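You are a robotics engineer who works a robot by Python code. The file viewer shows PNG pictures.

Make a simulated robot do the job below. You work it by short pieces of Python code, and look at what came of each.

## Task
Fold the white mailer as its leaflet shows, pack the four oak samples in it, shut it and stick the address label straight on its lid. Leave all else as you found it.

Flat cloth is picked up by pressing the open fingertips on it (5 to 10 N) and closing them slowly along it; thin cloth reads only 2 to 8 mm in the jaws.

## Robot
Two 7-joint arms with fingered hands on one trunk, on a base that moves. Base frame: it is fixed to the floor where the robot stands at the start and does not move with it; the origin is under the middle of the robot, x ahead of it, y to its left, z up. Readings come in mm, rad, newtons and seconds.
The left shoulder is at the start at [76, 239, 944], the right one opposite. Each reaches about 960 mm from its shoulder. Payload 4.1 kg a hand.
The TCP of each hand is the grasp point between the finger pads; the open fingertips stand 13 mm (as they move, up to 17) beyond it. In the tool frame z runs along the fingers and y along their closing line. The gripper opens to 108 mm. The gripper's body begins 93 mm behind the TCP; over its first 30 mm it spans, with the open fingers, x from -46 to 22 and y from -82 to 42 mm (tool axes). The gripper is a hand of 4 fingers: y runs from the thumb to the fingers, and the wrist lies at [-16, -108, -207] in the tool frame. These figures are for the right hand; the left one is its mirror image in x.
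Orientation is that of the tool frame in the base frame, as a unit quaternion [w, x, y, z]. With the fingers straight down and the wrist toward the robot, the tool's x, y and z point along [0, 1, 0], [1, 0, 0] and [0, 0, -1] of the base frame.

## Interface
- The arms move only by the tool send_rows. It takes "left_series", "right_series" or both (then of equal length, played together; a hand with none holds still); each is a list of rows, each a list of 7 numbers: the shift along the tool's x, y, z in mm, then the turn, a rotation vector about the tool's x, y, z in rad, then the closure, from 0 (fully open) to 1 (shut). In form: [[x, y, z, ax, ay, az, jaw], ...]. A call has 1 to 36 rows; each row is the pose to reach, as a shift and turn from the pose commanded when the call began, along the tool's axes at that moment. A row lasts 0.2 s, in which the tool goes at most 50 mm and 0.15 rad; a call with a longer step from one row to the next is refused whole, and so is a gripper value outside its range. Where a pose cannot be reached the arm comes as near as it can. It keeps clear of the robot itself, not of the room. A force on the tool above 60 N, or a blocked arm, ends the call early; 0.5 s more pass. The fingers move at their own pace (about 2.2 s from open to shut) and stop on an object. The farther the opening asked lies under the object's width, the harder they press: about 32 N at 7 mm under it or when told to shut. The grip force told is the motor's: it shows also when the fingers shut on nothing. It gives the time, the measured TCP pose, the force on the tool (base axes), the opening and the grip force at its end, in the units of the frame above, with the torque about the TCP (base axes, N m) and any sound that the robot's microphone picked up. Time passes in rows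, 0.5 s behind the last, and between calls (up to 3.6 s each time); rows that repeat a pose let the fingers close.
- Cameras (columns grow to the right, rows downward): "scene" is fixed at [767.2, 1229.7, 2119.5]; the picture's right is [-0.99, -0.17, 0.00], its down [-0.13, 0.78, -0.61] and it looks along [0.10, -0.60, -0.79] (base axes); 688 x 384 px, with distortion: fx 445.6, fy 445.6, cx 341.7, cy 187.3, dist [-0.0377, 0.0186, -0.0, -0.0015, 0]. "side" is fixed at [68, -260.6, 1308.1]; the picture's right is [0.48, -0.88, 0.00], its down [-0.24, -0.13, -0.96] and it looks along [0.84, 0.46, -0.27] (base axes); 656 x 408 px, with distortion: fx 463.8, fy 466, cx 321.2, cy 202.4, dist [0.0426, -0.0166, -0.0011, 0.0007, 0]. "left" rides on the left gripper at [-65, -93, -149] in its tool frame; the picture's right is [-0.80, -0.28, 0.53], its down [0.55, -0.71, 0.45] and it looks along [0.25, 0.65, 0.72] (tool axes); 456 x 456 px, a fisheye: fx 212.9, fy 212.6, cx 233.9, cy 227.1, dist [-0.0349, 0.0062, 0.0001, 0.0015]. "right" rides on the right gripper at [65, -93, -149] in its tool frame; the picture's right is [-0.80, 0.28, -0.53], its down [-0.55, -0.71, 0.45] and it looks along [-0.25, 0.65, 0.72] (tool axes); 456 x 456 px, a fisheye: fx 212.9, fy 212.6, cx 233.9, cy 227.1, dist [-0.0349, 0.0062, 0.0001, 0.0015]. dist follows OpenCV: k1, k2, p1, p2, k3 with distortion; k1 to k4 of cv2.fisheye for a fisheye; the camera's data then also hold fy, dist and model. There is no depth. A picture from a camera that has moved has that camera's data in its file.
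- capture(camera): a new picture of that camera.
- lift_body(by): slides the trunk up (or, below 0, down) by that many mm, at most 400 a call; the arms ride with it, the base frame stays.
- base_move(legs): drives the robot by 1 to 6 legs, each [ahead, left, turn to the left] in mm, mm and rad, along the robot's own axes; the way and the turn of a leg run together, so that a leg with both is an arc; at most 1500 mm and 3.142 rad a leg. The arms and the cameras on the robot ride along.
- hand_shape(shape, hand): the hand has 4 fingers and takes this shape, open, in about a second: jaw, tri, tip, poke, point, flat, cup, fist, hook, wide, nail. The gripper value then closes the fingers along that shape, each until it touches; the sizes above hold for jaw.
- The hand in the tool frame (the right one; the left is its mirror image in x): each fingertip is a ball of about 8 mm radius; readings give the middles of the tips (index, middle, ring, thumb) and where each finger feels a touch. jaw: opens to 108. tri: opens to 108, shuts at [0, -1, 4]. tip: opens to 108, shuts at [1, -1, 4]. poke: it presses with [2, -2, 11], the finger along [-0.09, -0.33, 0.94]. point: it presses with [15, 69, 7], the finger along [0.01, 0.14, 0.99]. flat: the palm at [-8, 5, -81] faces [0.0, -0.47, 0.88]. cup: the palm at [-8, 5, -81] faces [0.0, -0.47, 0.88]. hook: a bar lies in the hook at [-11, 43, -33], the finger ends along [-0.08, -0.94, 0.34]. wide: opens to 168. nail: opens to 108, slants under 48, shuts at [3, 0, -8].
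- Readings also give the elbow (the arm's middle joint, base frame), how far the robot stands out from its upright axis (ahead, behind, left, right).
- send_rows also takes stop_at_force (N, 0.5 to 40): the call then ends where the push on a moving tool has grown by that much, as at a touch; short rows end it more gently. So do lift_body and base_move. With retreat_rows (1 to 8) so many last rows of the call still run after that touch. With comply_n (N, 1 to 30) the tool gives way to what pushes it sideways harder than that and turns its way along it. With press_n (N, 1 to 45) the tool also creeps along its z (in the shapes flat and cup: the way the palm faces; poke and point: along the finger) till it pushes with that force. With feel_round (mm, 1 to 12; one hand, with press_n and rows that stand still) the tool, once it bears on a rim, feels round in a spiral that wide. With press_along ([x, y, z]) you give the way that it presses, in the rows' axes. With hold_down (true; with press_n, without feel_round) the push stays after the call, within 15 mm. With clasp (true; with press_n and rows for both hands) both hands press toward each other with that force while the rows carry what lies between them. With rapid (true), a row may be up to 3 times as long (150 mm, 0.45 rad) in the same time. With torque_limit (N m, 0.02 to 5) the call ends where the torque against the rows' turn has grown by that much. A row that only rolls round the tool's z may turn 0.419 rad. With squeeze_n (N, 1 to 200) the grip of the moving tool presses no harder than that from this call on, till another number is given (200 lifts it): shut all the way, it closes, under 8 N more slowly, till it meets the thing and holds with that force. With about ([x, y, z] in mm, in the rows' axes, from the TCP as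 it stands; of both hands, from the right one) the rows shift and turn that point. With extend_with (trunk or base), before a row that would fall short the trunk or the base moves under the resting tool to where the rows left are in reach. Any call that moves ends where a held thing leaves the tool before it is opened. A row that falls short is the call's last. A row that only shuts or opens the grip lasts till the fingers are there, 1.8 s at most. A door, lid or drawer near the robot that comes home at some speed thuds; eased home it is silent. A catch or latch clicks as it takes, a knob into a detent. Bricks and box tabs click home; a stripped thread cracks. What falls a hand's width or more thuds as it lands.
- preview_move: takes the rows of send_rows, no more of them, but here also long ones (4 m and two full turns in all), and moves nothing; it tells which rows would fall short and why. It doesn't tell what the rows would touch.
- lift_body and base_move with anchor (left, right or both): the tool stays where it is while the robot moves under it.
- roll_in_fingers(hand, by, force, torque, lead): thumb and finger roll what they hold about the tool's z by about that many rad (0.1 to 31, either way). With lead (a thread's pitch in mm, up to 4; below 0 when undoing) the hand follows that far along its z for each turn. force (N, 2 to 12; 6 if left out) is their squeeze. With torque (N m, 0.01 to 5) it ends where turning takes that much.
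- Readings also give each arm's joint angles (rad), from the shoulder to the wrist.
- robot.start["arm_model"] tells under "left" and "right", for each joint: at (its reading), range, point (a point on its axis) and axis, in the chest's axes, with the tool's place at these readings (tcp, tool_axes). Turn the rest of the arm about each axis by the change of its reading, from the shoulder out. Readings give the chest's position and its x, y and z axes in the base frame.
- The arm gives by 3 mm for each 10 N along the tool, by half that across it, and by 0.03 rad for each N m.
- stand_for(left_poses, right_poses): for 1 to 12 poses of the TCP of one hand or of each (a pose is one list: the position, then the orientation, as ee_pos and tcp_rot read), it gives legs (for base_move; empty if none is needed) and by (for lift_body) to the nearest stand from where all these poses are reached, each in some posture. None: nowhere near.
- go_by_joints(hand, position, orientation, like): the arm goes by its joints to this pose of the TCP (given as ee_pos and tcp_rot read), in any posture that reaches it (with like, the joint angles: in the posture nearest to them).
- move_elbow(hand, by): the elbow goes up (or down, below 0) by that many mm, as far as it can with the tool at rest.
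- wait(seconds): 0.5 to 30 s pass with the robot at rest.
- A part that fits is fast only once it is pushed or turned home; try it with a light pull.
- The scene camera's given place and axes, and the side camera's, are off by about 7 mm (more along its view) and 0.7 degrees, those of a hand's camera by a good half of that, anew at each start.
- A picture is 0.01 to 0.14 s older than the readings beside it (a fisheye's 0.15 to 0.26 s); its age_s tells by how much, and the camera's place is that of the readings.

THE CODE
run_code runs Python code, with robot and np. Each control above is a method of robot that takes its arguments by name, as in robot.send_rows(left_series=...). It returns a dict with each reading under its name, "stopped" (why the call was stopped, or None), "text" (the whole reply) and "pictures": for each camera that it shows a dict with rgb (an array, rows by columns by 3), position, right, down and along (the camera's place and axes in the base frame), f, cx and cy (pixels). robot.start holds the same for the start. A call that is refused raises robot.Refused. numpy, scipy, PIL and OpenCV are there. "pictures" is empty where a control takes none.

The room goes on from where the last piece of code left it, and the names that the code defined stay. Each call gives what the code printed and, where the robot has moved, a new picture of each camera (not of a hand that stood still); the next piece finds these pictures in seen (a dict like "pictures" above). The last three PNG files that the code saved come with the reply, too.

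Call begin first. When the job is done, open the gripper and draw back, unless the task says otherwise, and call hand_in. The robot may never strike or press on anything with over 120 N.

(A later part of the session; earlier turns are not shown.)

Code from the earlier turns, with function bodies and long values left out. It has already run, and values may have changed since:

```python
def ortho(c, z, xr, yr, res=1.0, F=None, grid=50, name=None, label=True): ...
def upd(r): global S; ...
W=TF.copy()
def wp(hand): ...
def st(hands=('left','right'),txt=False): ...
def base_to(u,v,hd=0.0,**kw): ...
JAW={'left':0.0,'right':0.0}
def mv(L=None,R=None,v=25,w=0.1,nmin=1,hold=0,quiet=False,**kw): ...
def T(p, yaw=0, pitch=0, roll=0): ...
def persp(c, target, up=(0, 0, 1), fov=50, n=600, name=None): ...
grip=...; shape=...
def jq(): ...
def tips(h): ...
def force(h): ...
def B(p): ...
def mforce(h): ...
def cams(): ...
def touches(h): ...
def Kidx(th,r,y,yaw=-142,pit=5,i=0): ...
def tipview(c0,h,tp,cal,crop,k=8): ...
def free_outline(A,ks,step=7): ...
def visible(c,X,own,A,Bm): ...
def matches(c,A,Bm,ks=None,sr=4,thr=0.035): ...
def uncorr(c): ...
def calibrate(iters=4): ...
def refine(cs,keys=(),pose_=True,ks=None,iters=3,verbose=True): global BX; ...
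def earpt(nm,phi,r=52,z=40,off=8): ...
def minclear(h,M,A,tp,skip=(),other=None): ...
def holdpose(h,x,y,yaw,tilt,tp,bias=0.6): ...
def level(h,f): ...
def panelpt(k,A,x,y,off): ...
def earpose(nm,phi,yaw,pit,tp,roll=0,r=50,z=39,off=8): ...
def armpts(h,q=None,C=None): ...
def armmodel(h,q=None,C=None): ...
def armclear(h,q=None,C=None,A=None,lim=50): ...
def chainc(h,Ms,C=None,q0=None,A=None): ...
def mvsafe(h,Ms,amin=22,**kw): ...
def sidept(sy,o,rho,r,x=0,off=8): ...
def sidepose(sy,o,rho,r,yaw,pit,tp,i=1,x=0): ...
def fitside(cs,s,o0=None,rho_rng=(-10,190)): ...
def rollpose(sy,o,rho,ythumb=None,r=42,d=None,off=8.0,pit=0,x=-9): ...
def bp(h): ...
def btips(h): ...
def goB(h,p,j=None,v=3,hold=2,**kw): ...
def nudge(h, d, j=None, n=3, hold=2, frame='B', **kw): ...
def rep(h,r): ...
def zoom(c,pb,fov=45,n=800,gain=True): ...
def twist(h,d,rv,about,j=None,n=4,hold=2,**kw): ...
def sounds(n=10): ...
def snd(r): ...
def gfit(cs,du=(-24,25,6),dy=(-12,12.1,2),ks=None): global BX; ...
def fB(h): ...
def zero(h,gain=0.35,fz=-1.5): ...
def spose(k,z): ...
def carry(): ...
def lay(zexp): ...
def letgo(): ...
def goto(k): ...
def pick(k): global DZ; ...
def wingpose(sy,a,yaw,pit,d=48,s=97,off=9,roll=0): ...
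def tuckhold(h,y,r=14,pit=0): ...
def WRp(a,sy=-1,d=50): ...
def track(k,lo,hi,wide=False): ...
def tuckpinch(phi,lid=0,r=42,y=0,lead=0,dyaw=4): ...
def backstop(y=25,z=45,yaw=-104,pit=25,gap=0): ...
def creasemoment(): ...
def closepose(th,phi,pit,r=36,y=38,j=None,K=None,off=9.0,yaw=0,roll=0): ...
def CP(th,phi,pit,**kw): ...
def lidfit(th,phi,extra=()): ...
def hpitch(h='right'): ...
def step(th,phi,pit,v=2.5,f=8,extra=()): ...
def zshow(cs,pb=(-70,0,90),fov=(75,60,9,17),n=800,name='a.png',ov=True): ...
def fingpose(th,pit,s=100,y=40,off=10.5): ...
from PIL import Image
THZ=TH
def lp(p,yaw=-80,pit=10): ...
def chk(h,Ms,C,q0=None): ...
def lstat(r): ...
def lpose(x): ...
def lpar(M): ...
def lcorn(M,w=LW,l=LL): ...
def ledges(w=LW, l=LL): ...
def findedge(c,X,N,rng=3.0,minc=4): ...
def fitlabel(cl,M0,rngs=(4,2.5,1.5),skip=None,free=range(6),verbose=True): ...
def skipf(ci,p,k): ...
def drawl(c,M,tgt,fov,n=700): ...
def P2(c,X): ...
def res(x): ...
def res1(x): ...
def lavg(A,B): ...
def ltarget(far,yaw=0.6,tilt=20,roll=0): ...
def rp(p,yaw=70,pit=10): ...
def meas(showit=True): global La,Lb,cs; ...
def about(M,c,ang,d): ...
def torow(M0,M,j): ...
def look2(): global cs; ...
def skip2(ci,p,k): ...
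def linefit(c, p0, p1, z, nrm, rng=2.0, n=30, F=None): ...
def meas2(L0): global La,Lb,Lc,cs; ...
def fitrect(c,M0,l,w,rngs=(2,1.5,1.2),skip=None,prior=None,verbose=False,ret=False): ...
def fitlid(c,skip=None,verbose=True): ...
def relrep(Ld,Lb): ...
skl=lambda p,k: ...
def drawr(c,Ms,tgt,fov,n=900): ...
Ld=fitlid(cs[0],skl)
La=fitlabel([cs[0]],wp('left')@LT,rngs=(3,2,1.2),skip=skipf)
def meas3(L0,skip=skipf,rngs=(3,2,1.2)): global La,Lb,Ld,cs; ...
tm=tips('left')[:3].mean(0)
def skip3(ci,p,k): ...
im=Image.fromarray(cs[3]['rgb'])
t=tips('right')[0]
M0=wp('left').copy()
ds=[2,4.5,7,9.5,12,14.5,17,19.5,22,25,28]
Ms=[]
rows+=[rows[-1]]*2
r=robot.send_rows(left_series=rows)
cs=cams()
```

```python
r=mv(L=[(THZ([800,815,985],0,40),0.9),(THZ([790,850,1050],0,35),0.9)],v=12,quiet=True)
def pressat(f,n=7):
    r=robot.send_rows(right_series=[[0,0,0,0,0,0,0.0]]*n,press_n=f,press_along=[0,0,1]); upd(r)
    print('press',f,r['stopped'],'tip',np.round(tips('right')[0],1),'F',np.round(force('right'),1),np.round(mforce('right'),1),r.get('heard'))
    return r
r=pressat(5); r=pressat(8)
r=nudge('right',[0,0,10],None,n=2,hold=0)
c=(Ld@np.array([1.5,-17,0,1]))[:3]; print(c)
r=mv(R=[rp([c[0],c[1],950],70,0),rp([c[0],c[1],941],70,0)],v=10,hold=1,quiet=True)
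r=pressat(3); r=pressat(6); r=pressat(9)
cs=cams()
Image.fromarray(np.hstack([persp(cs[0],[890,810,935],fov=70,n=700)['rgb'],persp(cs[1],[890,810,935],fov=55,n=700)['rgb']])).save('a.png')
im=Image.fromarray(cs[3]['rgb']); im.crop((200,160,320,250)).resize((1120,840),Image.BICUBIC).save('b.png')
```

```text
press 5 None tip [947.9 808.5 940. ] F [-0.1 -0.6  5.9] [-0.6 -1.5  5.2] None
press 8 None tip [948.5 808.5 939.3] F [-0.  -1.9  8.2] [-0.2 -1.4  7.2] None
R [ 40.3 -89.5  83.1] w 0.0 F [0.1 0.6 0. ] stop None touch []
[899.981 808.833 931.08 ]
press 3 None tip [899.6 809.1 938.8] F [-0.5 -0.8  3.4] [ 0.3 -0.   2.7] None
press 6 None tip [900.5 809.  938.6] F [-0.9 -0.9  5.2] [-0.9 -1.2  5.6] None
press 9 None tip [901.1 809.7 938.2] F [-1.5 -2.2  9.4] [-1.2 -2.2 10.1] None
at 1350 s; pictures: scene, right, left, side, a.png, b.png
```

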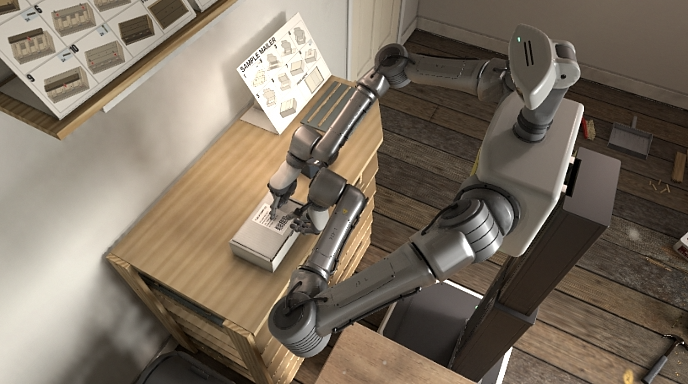

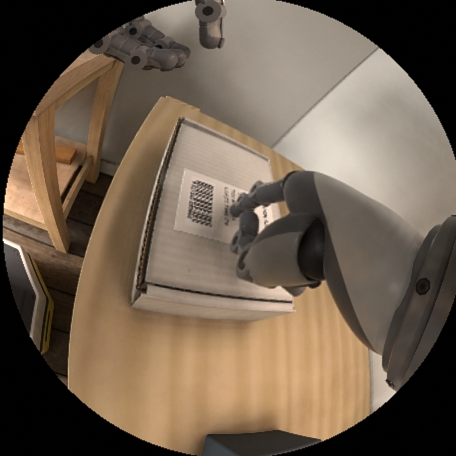

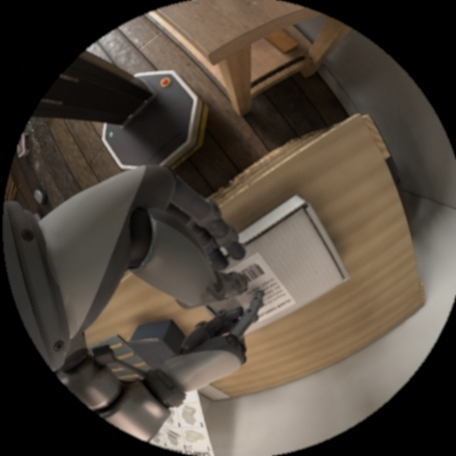

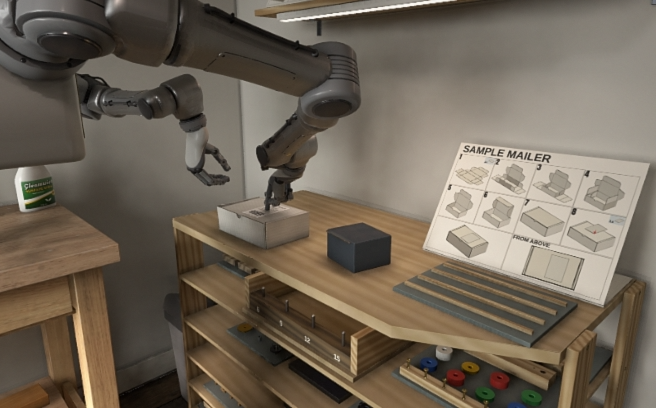

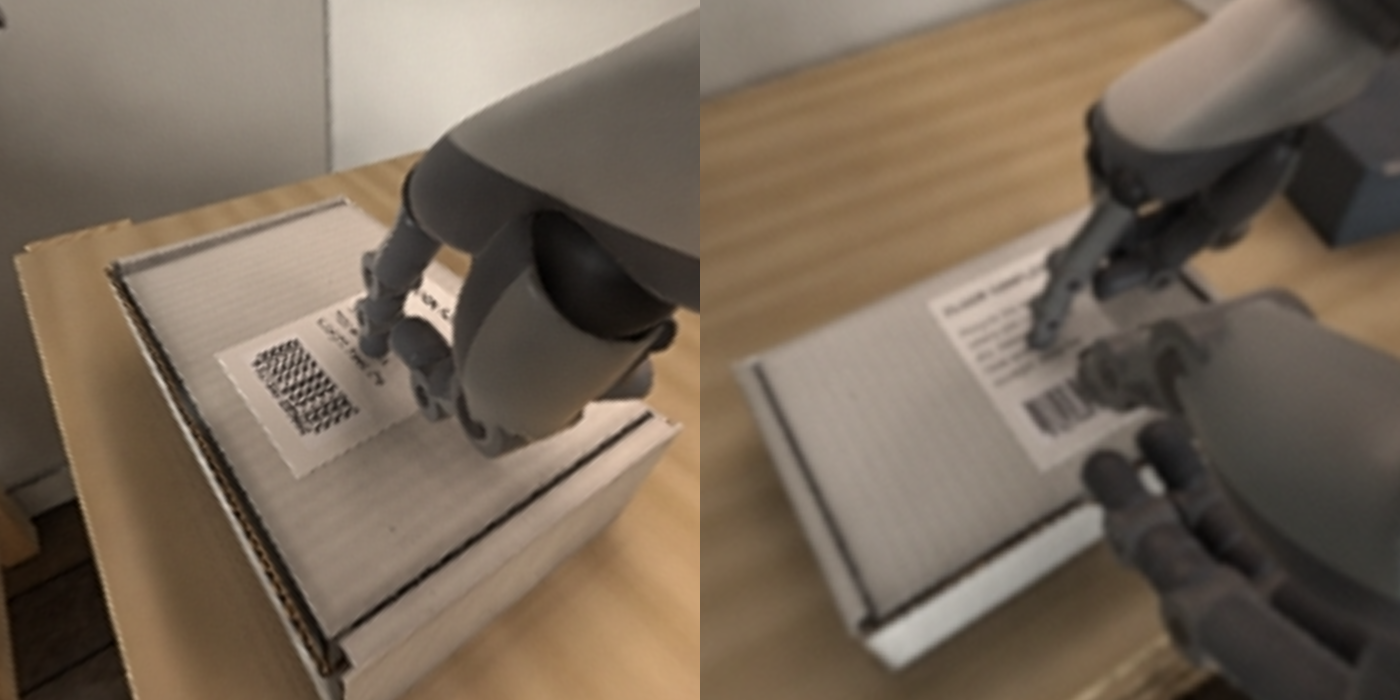

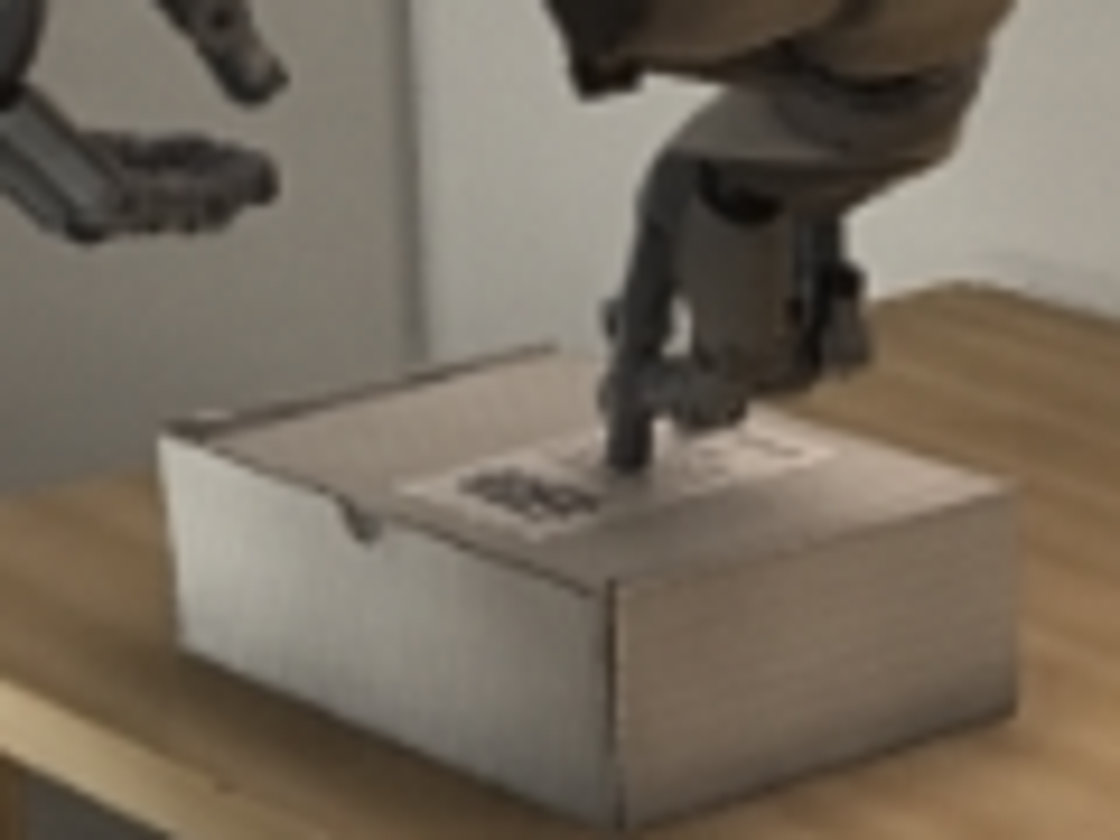

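```python
r=nudge('right',[0,0,14],None,n=2,hold=0)
r=mv(L=(THZ([800,930,1060],0,35),0.9),v=20,quiet=True)
pts=[(48,9),(48,-43),(25,-17),(1,-43),(1,9),(-22,-17),(-45,9),(-45,-17),(-45,-43)]
for x,y in pts:
    c=(Ld@np.array([x,y,0,1]))[:3]
    r=mv(R=[rp([c[0],c[1],951],70,0),rp([c[0],c[1],c[2]+9.5],70,0)],v=12,hold=1,quiet=True)
    r=pressat(7,n=9)
    if r['stopped'] or tips('right')[0][2]<933: print('!!'); break
    r=nudge('right',[0,0,14],None,n=2,hold=0)
r=mv(R=rp([960,815,1030],70,-12),v=15,hold=2)
cs=cams(); Ld2=fitlid(cs[0],None)
ortho(cs[0],0,(-95,95),(-135,135),res=0.27,F=W@Ld2,grid=20,name='b.png')
Image.fromarray(np.hstack([persp(cs[0],[890,820,925],fov=60,n=700)['rgb'],persp(cs[1],[890,820,925],fov=55,n=700)['rgb']])).save('a.png')
```

```text
R [ -6.  -87.8  85.1] w 103.7 F [0.1 0.3 0.8] stop None touch []
press 7 None tip [945.  834.5 938.4] F [-2.3 -1.2  6.8] [-0.9 -1.   6.7] None
R [ 40.  -65.4  88. ] w 103.7 F [-0.1 -0.3  0. ] stop None touch []
press 7 None tip [945.5 785.2 939.2] F [-1.3 -2.5  6.8] [-0.3 -1.8  6.8] None
R [  40.4 -112.1   88. ] w 104.2 F [-0.5 -0.5 -0.8] stop None touch []
press 7 None tip [922.3 807.9 938.7] F [-1.3 -1.5  5.4] [-1.1 -1.6  6.9] None
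R [ 16.7 -88.6  86.4] w 103.7 F [-1.1 -0.8  0.4] stop None touch []
press 7 None tip [898.2 784.  937. ] F [-0.8 -1.8  4.8] [-0.1 -1.   5.6] None
R [  -8.7 -115.5   86.3] w 103.5 F [-0.1  0.5 -0.4] stop None touch []
press 7 None tip [898.8 835.2 938.5] F [-0.5 -0.9  5.4] [-0.8 -1.9  6.2] None
R [ -9.  -61.2  87.1] w 0.0 F [ 1.1  0.5 -0.3] stop None touch []
press 7 None tip [878.8 808.8 937.2] F [-0.3 -1.9 10. ] [-0.4 -2.2  8.7] None
R [-28.2 -88.9  85.7] w 103.6 F [ 0.6 -0.1 -0.4] stop None touch []
press 7 None tip [854.  835.4 936.2] F [-0.4 -1.8  3.9] [ 0.2 -1.4  5.9] None
R [-53.1 -63.6  85.2] w 0.0 F [-0.5 -1.1 -0.4] stop None touch []
press 7 None tip [854.9 809.  936.6] F [-0.7 -1.8  6. ] [-0.9 -1.7  6.4] None
R [-52.8 -89.5  86.4] w 0.0 F [ 0.9  1.4 -0.2] stop None touch []
press 7 None tip [854.6 783.6 937.4] F [ 0.2 -0.2  7.1] [-0.  -1.3  7.2] None
R [ -55.5 -114.    84.1] w 103.6 F [-0.7 -0.3  0.2] stop None touch []
R p [ 952.8  748.8 1044.6] y [ 0.33  0.92 -0.2 ] z [-0.07 -0.19 -0.98] F [0.2 0.1 0.5] w 103.6 g 0.1 point
   left_mean force : [0.36, 0.33, 0.26]
   right_mean force : [-0.11, 0.04, -0.06]
[897.98 826.14 931.55   0.52  -0.9   -0.09] {'L': 24, 'R': 24, 'F': 16, 'N': 16} med 0.13
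at 1405 s; pictures: scene, right, left, side, b.png, a.png
```

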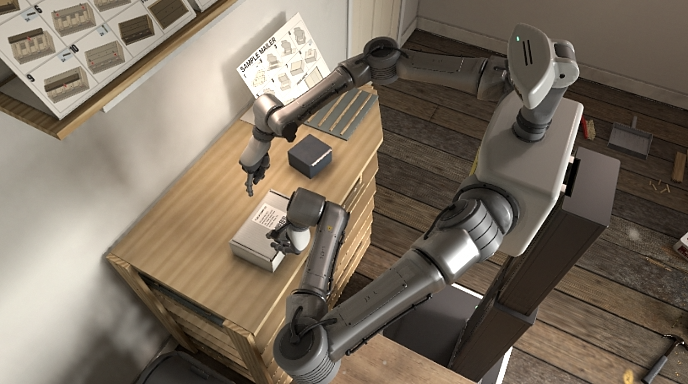

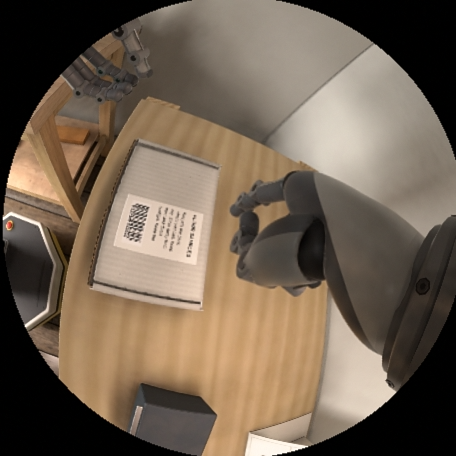

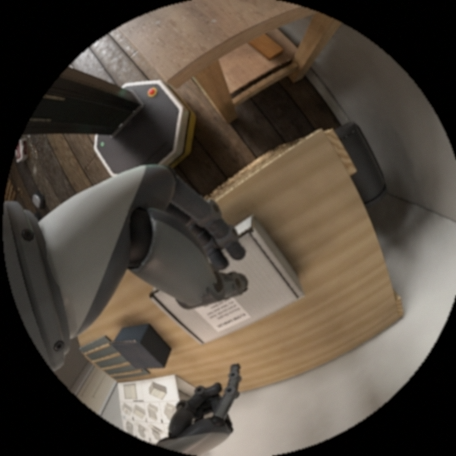

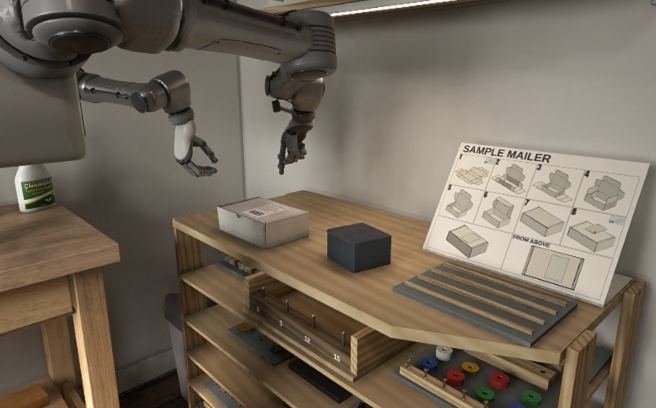

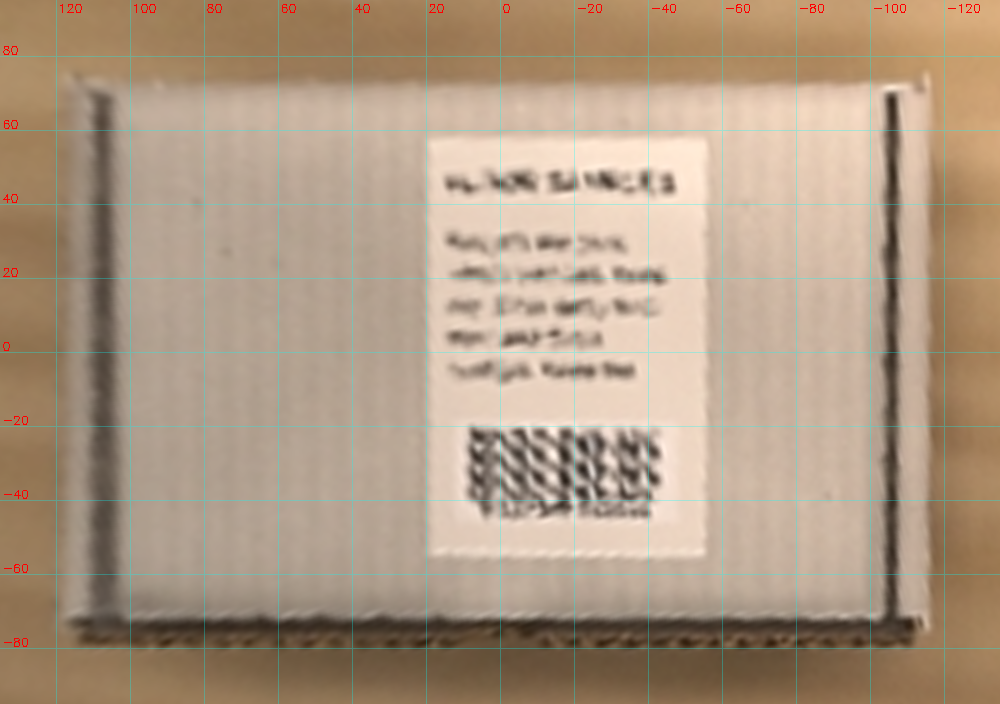

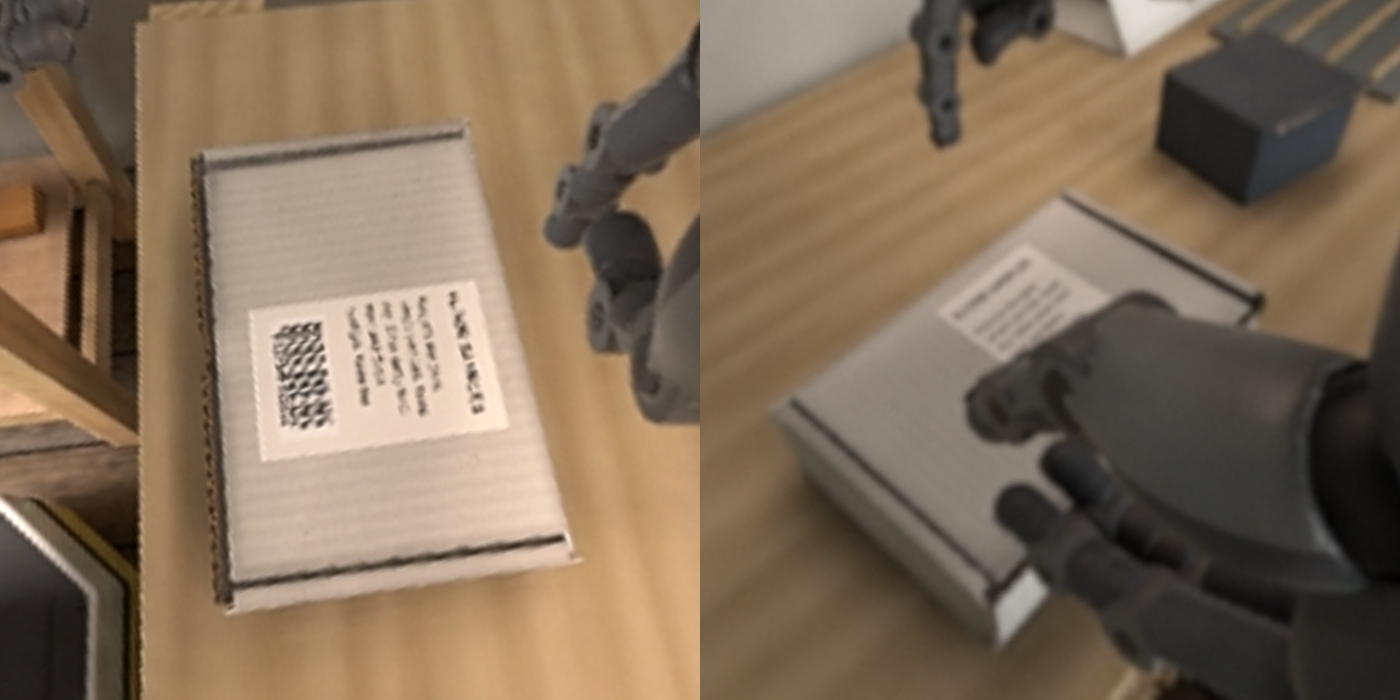

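```python
def flatfit(c,Ldx):
    L0=Ldx@lpose(np.array([1.3,-18,0.3,0,0,0.]))
    x0=lpar(L0)
    pr=lambda x:np.array([(x[4]-x0[4])*10,(x[5]-x0[5])*10,(x[2]-x0[2])*10])
    Lf=fitrect(c,L0,114,75.5,rngs=(2,1.3,1.0),prior=pr)
    x=lpar(np.linalg.inv(Ldx)@Lf); print('label on lid: x %.2f y %.2f yaw %.2f'%(x[0],x[1],x[3])); return Lf
flatfit(cs[0],Ld2)
VIEW=rp([960,815,1030],70,-12)
def rub(a,b,f,n=12):
    A=(Ld2@np.array([a[0],a[1],0,1]))[:3]; Bq=(Ld2@np.array([b[0],b[1],0,1]))[:3]
    mv(R=[rp([A[0],A[1],953],70,0),rp([A[0],A[1],A[2]+9.0],70,0)],v=14,hold=1,quiet=True)
    pressat(f,n=7)
    d=wp('right')[:3,:3].T@(Bq-A)
    rows=[[float(d[0]*t),float(d[1]*t),0,0,0,0,0.0] for t in np.linspace(0,1,n+1)[1:]]; rows+=[rows[-1]]*1
    r=robot.send_rows(right_series=rows,press_n=f,press_along=[0,0,1]); upd(r)
    print('rub',r['stopped'],'tip',np.round(tips('right')[0],1),'F',np.round(force('right'),1),r.get('heard'))
    nudge('right',[0,0,15],None,n=2,hold=0)
rub((-30,-5),(-30,-30),7,10)
r=mv(R=VIEW,v=15,hold=2,quiet=True)
cs=cams(); Ld3=fitlid(cs[0],None); flatfit(cs[0],Ld3)
o=ortho(cs[0],0,(-95,95),(-135,135),res=0.27,F=W@Ld3,grid=20,name='b.png')
```

```text
label on lid: x 1.31 y -18.08 yaw 0.04
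press 7 None tip [866.  819.5 936.5] F [-0.6 -1.8  5.4] [-0.8 -2.2  5.8] None
rub None tip [866.8 799.  937.1] F [-0.3  3.3  8.8] None
R [ -39.3 -103.3   82.7] w 103.7 F [ 0.3 -0.5  0.2] stop None touch []
[898.82 826.43 932.59   0.58  -0.89  -0.13] {'L': 24, 'R': 24, 'F': 16, 'N': 16} med 0.12
label on lid: x 1.17 y -18.05 yaw -0.06
at 1416 s; pictures: scene, right, side, b.png
```

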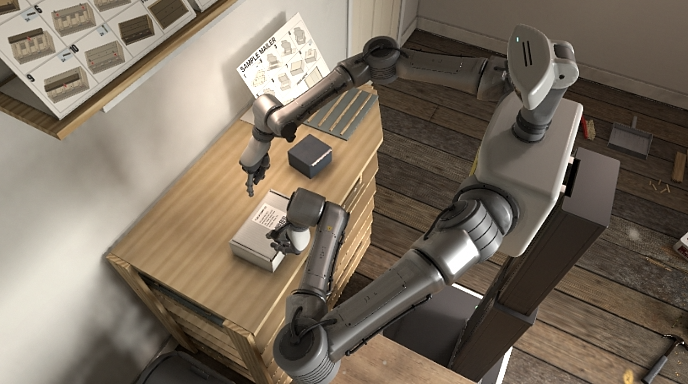

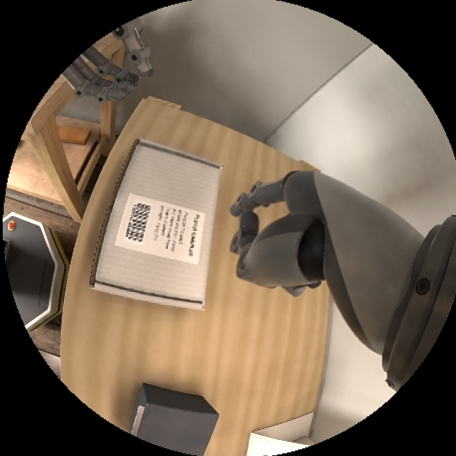

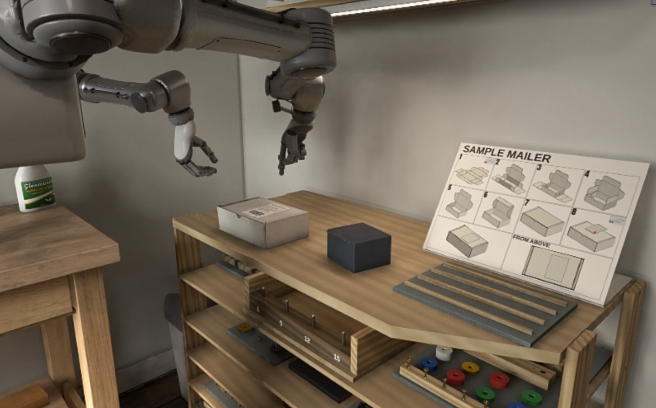

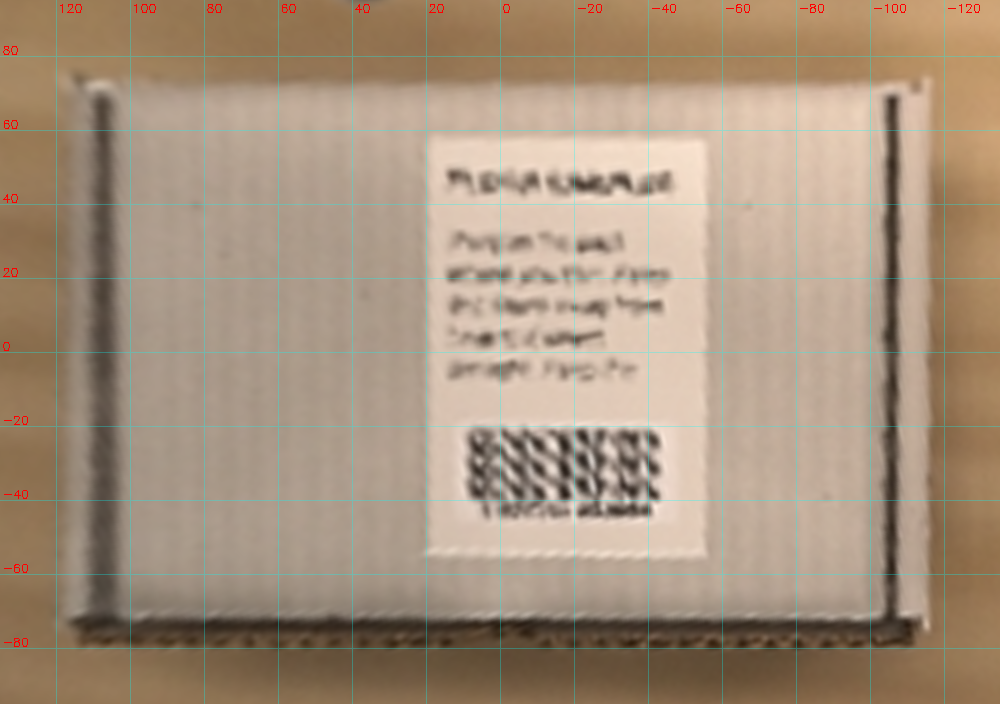

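```python
r=mv(L=(THZ([790,960,1130],0,35),0.0),R=[rp([930,700,1100],55,0),T([800,430,1130],20)],v=25,hold=2)
shape('right','jaw')
r=grip('right',0.0,n=2)
r=robot.wait(seconds=8); upd(r); st(); jq(); print(r.get('heard'))
cs=cams()
s0=robot.start['pictures']
Image.fromarray(np.vstack([np.array(Image.fromarray(s0['scene']['rgb']).resize((1100,614),Image.LANCZOS)),np.array(Image.fromarray(cs[2]['rgb']).resize((1100,614),Image.LANCZOS))])).save('a.png')
Image.fromarray(np.vstack([np.array(Image.fromarray(s0['side']['rgb']).resize((1050,653),Image.LANCZOS)),np.array(Image.fromarray(cs[3]['rgb']).resize((1050,653),Image.LANCZOS))])).save('b.png')
Image.fromarray(np.hstack([persp(cs[0],[895,828,905],fov=30,n=600)['rgb'],persp(cs[2],[895,828,905],fov=14,n=600)['rgb']])).save('c.png')
```

```text
L p [ 787.1  959.8 1133.3] y [-0.57  0.01 -0.82] z [ 0.82 -0.   -0.57] F [-0.2  0.5 -0.4] w 81.2 g 0.0 jaw
R p [ 901.3  635.8 1102.5] y [0.57 0.82 0.  ] z [ 0.01 -0.   -1.  ] F [-0.5 -0.3 -0.4] w 0.3 g 0.1 point
   left_mean force : [-0.13, 0.17, -0.16]
   right_mean force : [-0.29, -0.1, 0.19]
  off target left 4.4 0.009
  off target right 2.7 0.007
L p [ 787.   959.9 1133.2] y [-0.57  0.01 -0.82] z [ 0.82 -0.   -0.57] F [0.3 0.2 0.5] w 105.4 g 0.1 jaw
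R p [ 901.2  635.9 1102.6] y [0.57 0.82 0.  ] z [ 0.01 -0.   -1.  ] F [0.6 0.2 0.7] w 103.9 g 0.1 jaw
left [ 0.78  1.41 -0.91  2.49  1.1  -1.4  -1.86] elbow [ 484. 1229. 1353.]
right [ 1.46  0.79 -1.57  1.86  1.14 -0.68  0.61] elbow [ 687.  246. 1392.]
chest [ 252.  639. 1365.]
None
at 1428 s; pictures: scene, right, left, side, a.png, b.png, c.png
```

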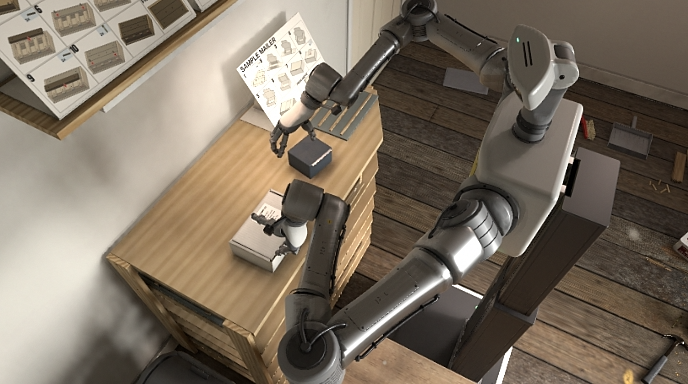

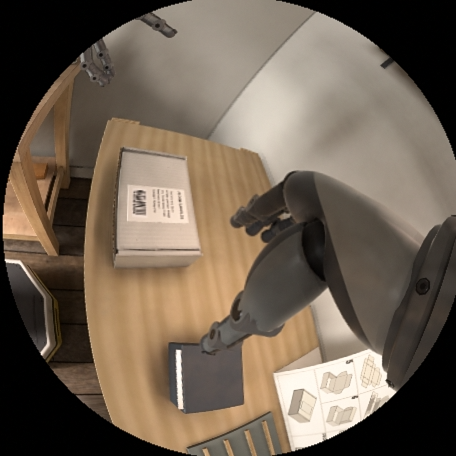

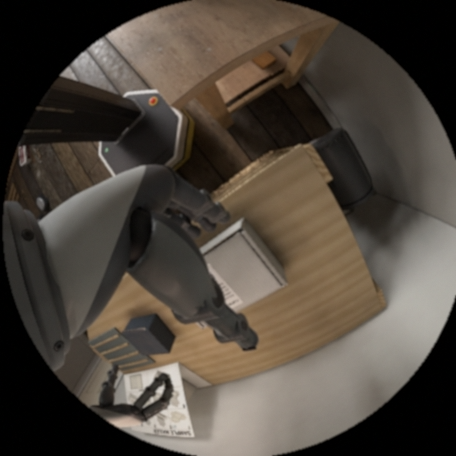

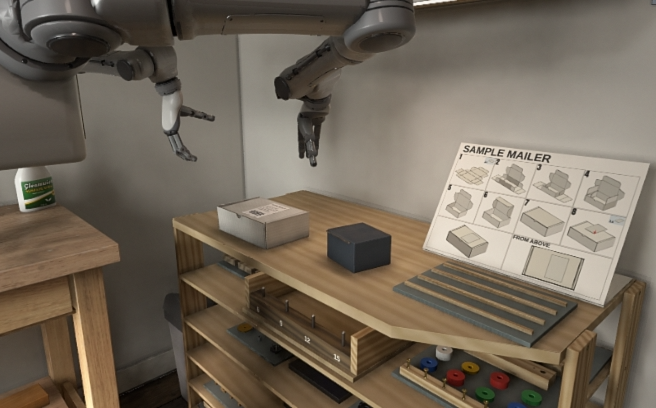

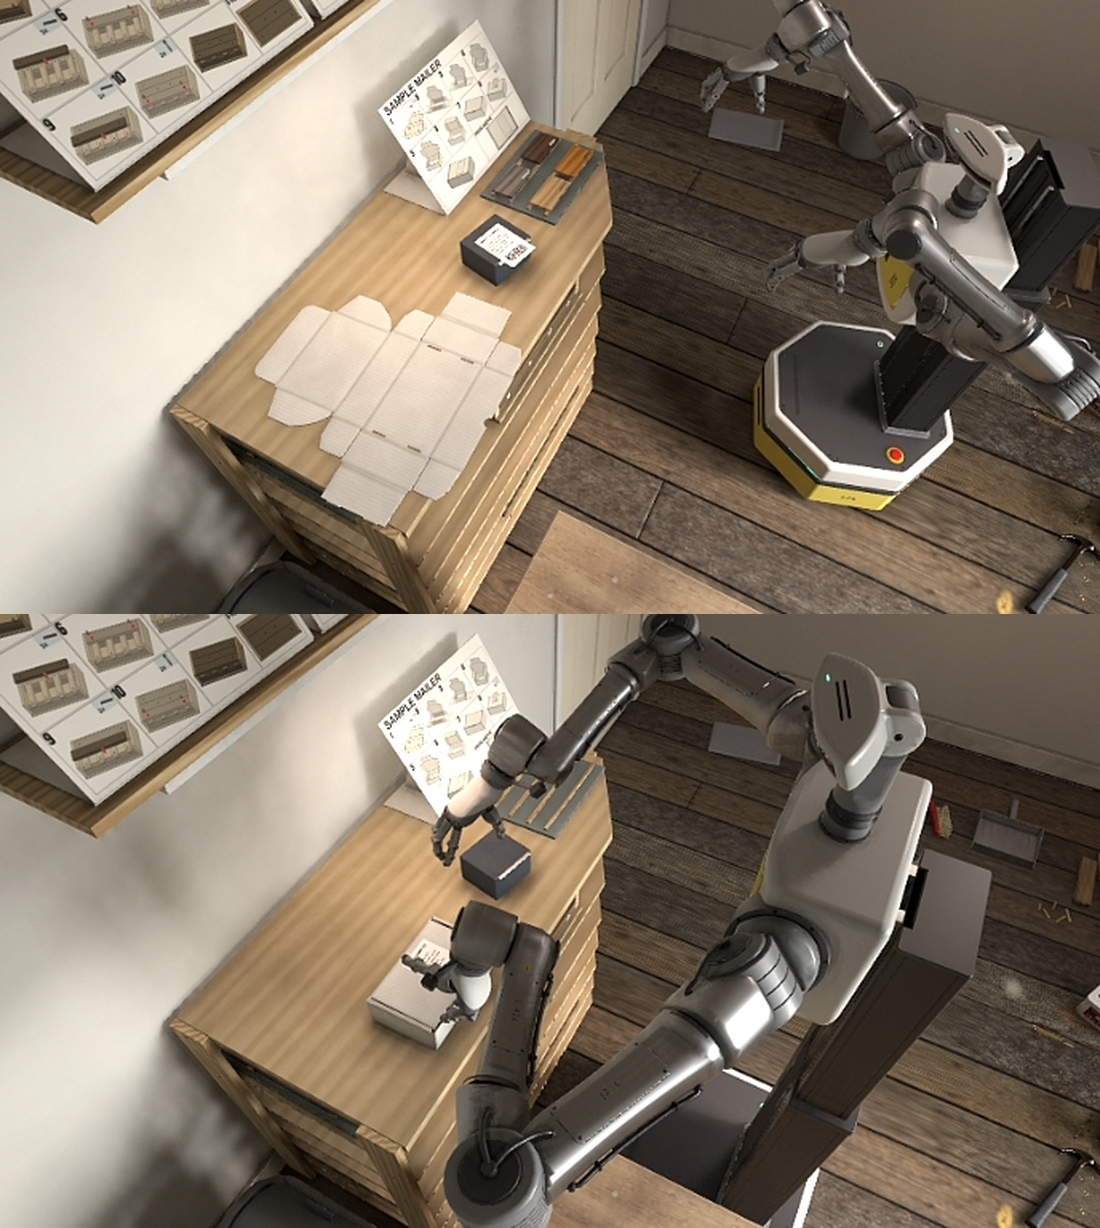

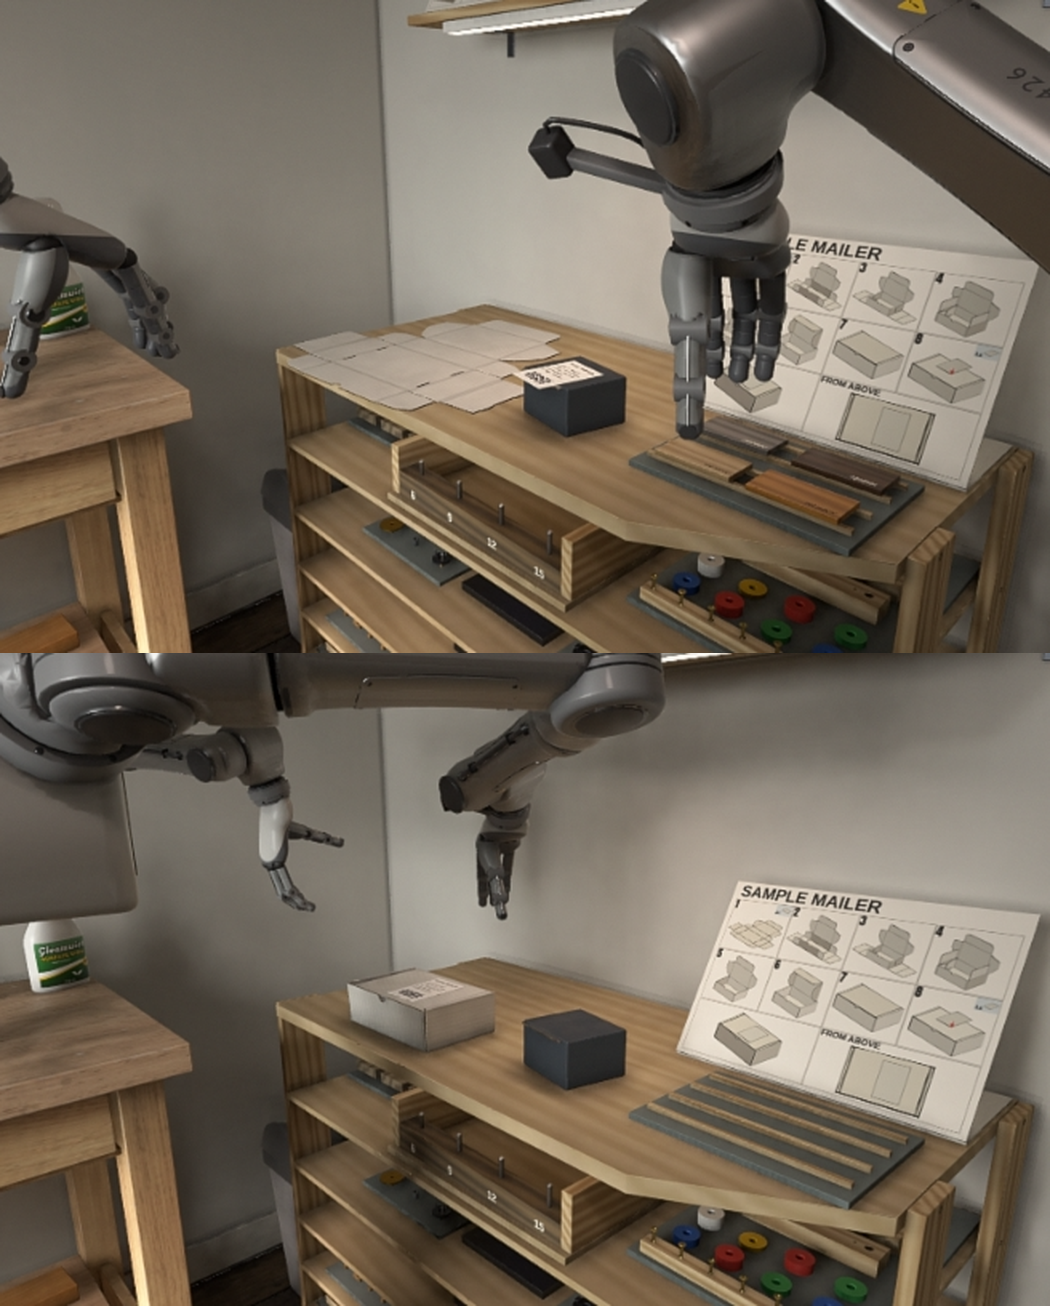

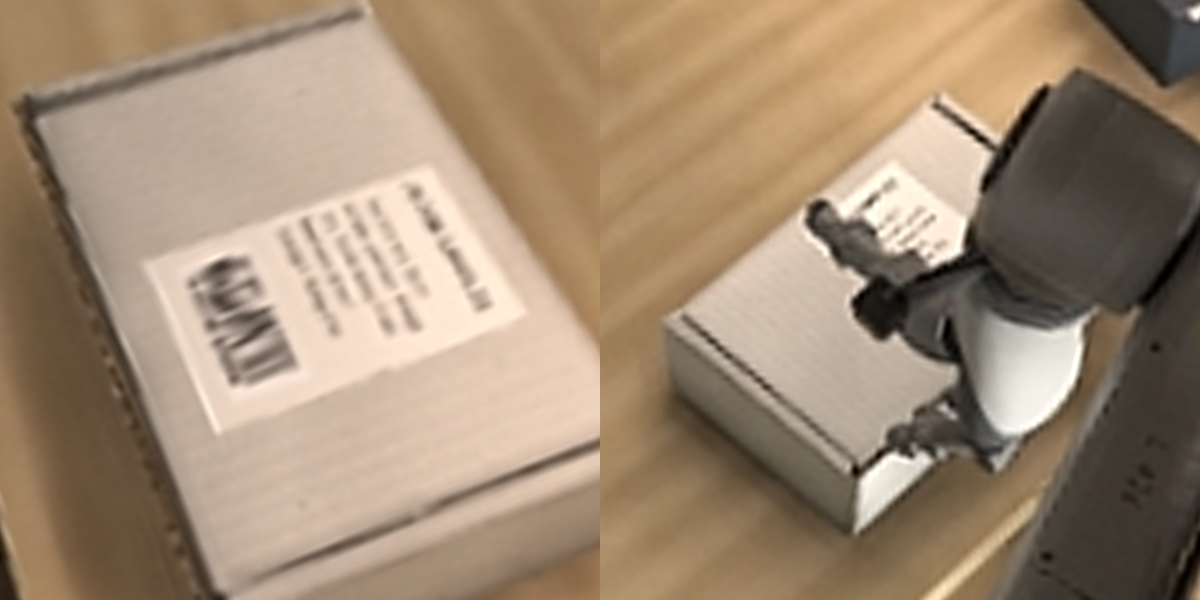

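```python
r=base_to(100,625,0.0); print(r['stopped'],r.get('heard'))
r=robot.wait(seconds=5); upd(r); st()
cs=cams()
Image.fromarray(np.hstack([persp(cs[0],[895,828,905],fov=38,n=650)['rgb'],persp(cs[3],[895,828,905],fov=15,n=650)['rgb']])).save('a.png')
```

```text
base uv [ 99.4 621.3] 0.0 None
None None
L p [ 638.4  944.8 1132.4] y [-0.57  0.   -0.82] z [ 0.82 -0.   -0.57] F [0.2 0.5 0.2] w 105.5 g 0.0 jaw
R p [ 752.3  622.  1103.2] y [0.57 0.82 0.  ] z [ 0.01 -0.   -1.  ] F [-0.2  1.   0.6] w 103.9 g 0.0 jaw
at 1435 s; pictures: scene, right, left, side, a.png
```

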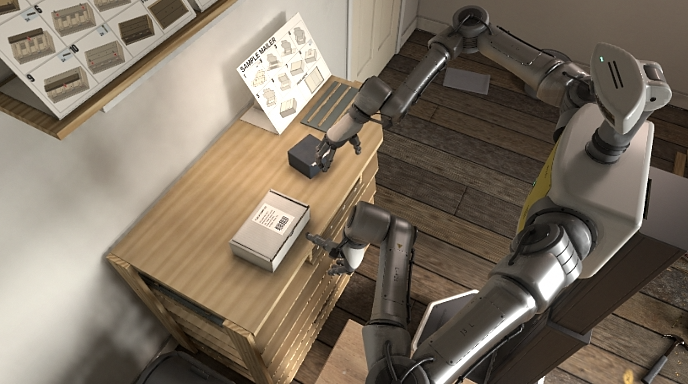

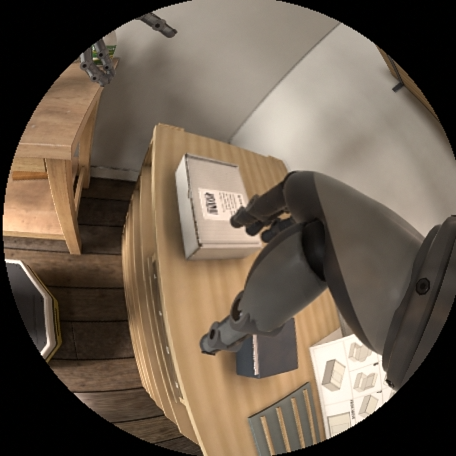

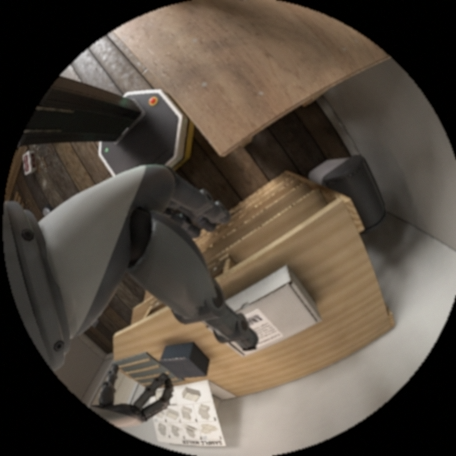

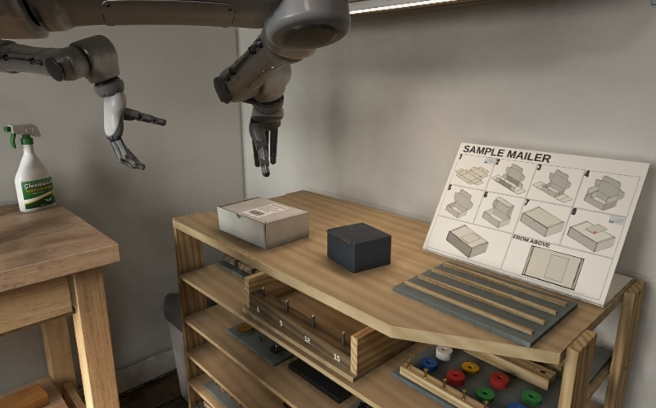

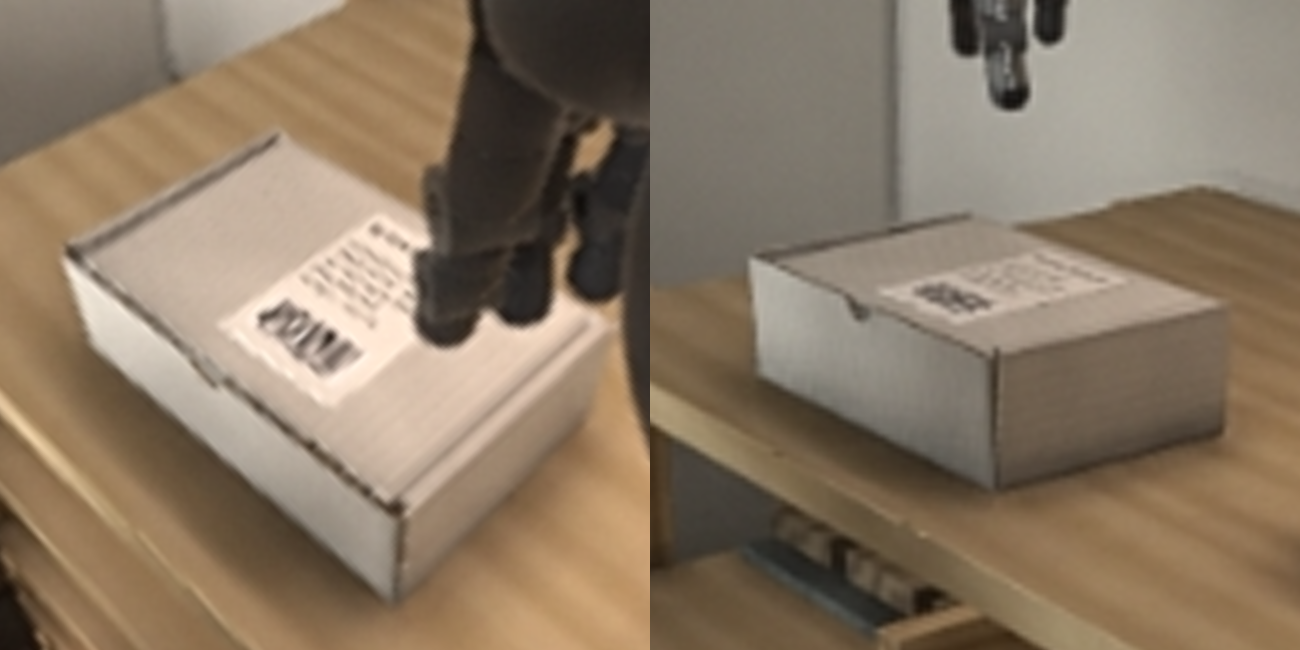

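Request:
hand_in()

```text
Handed in.
```

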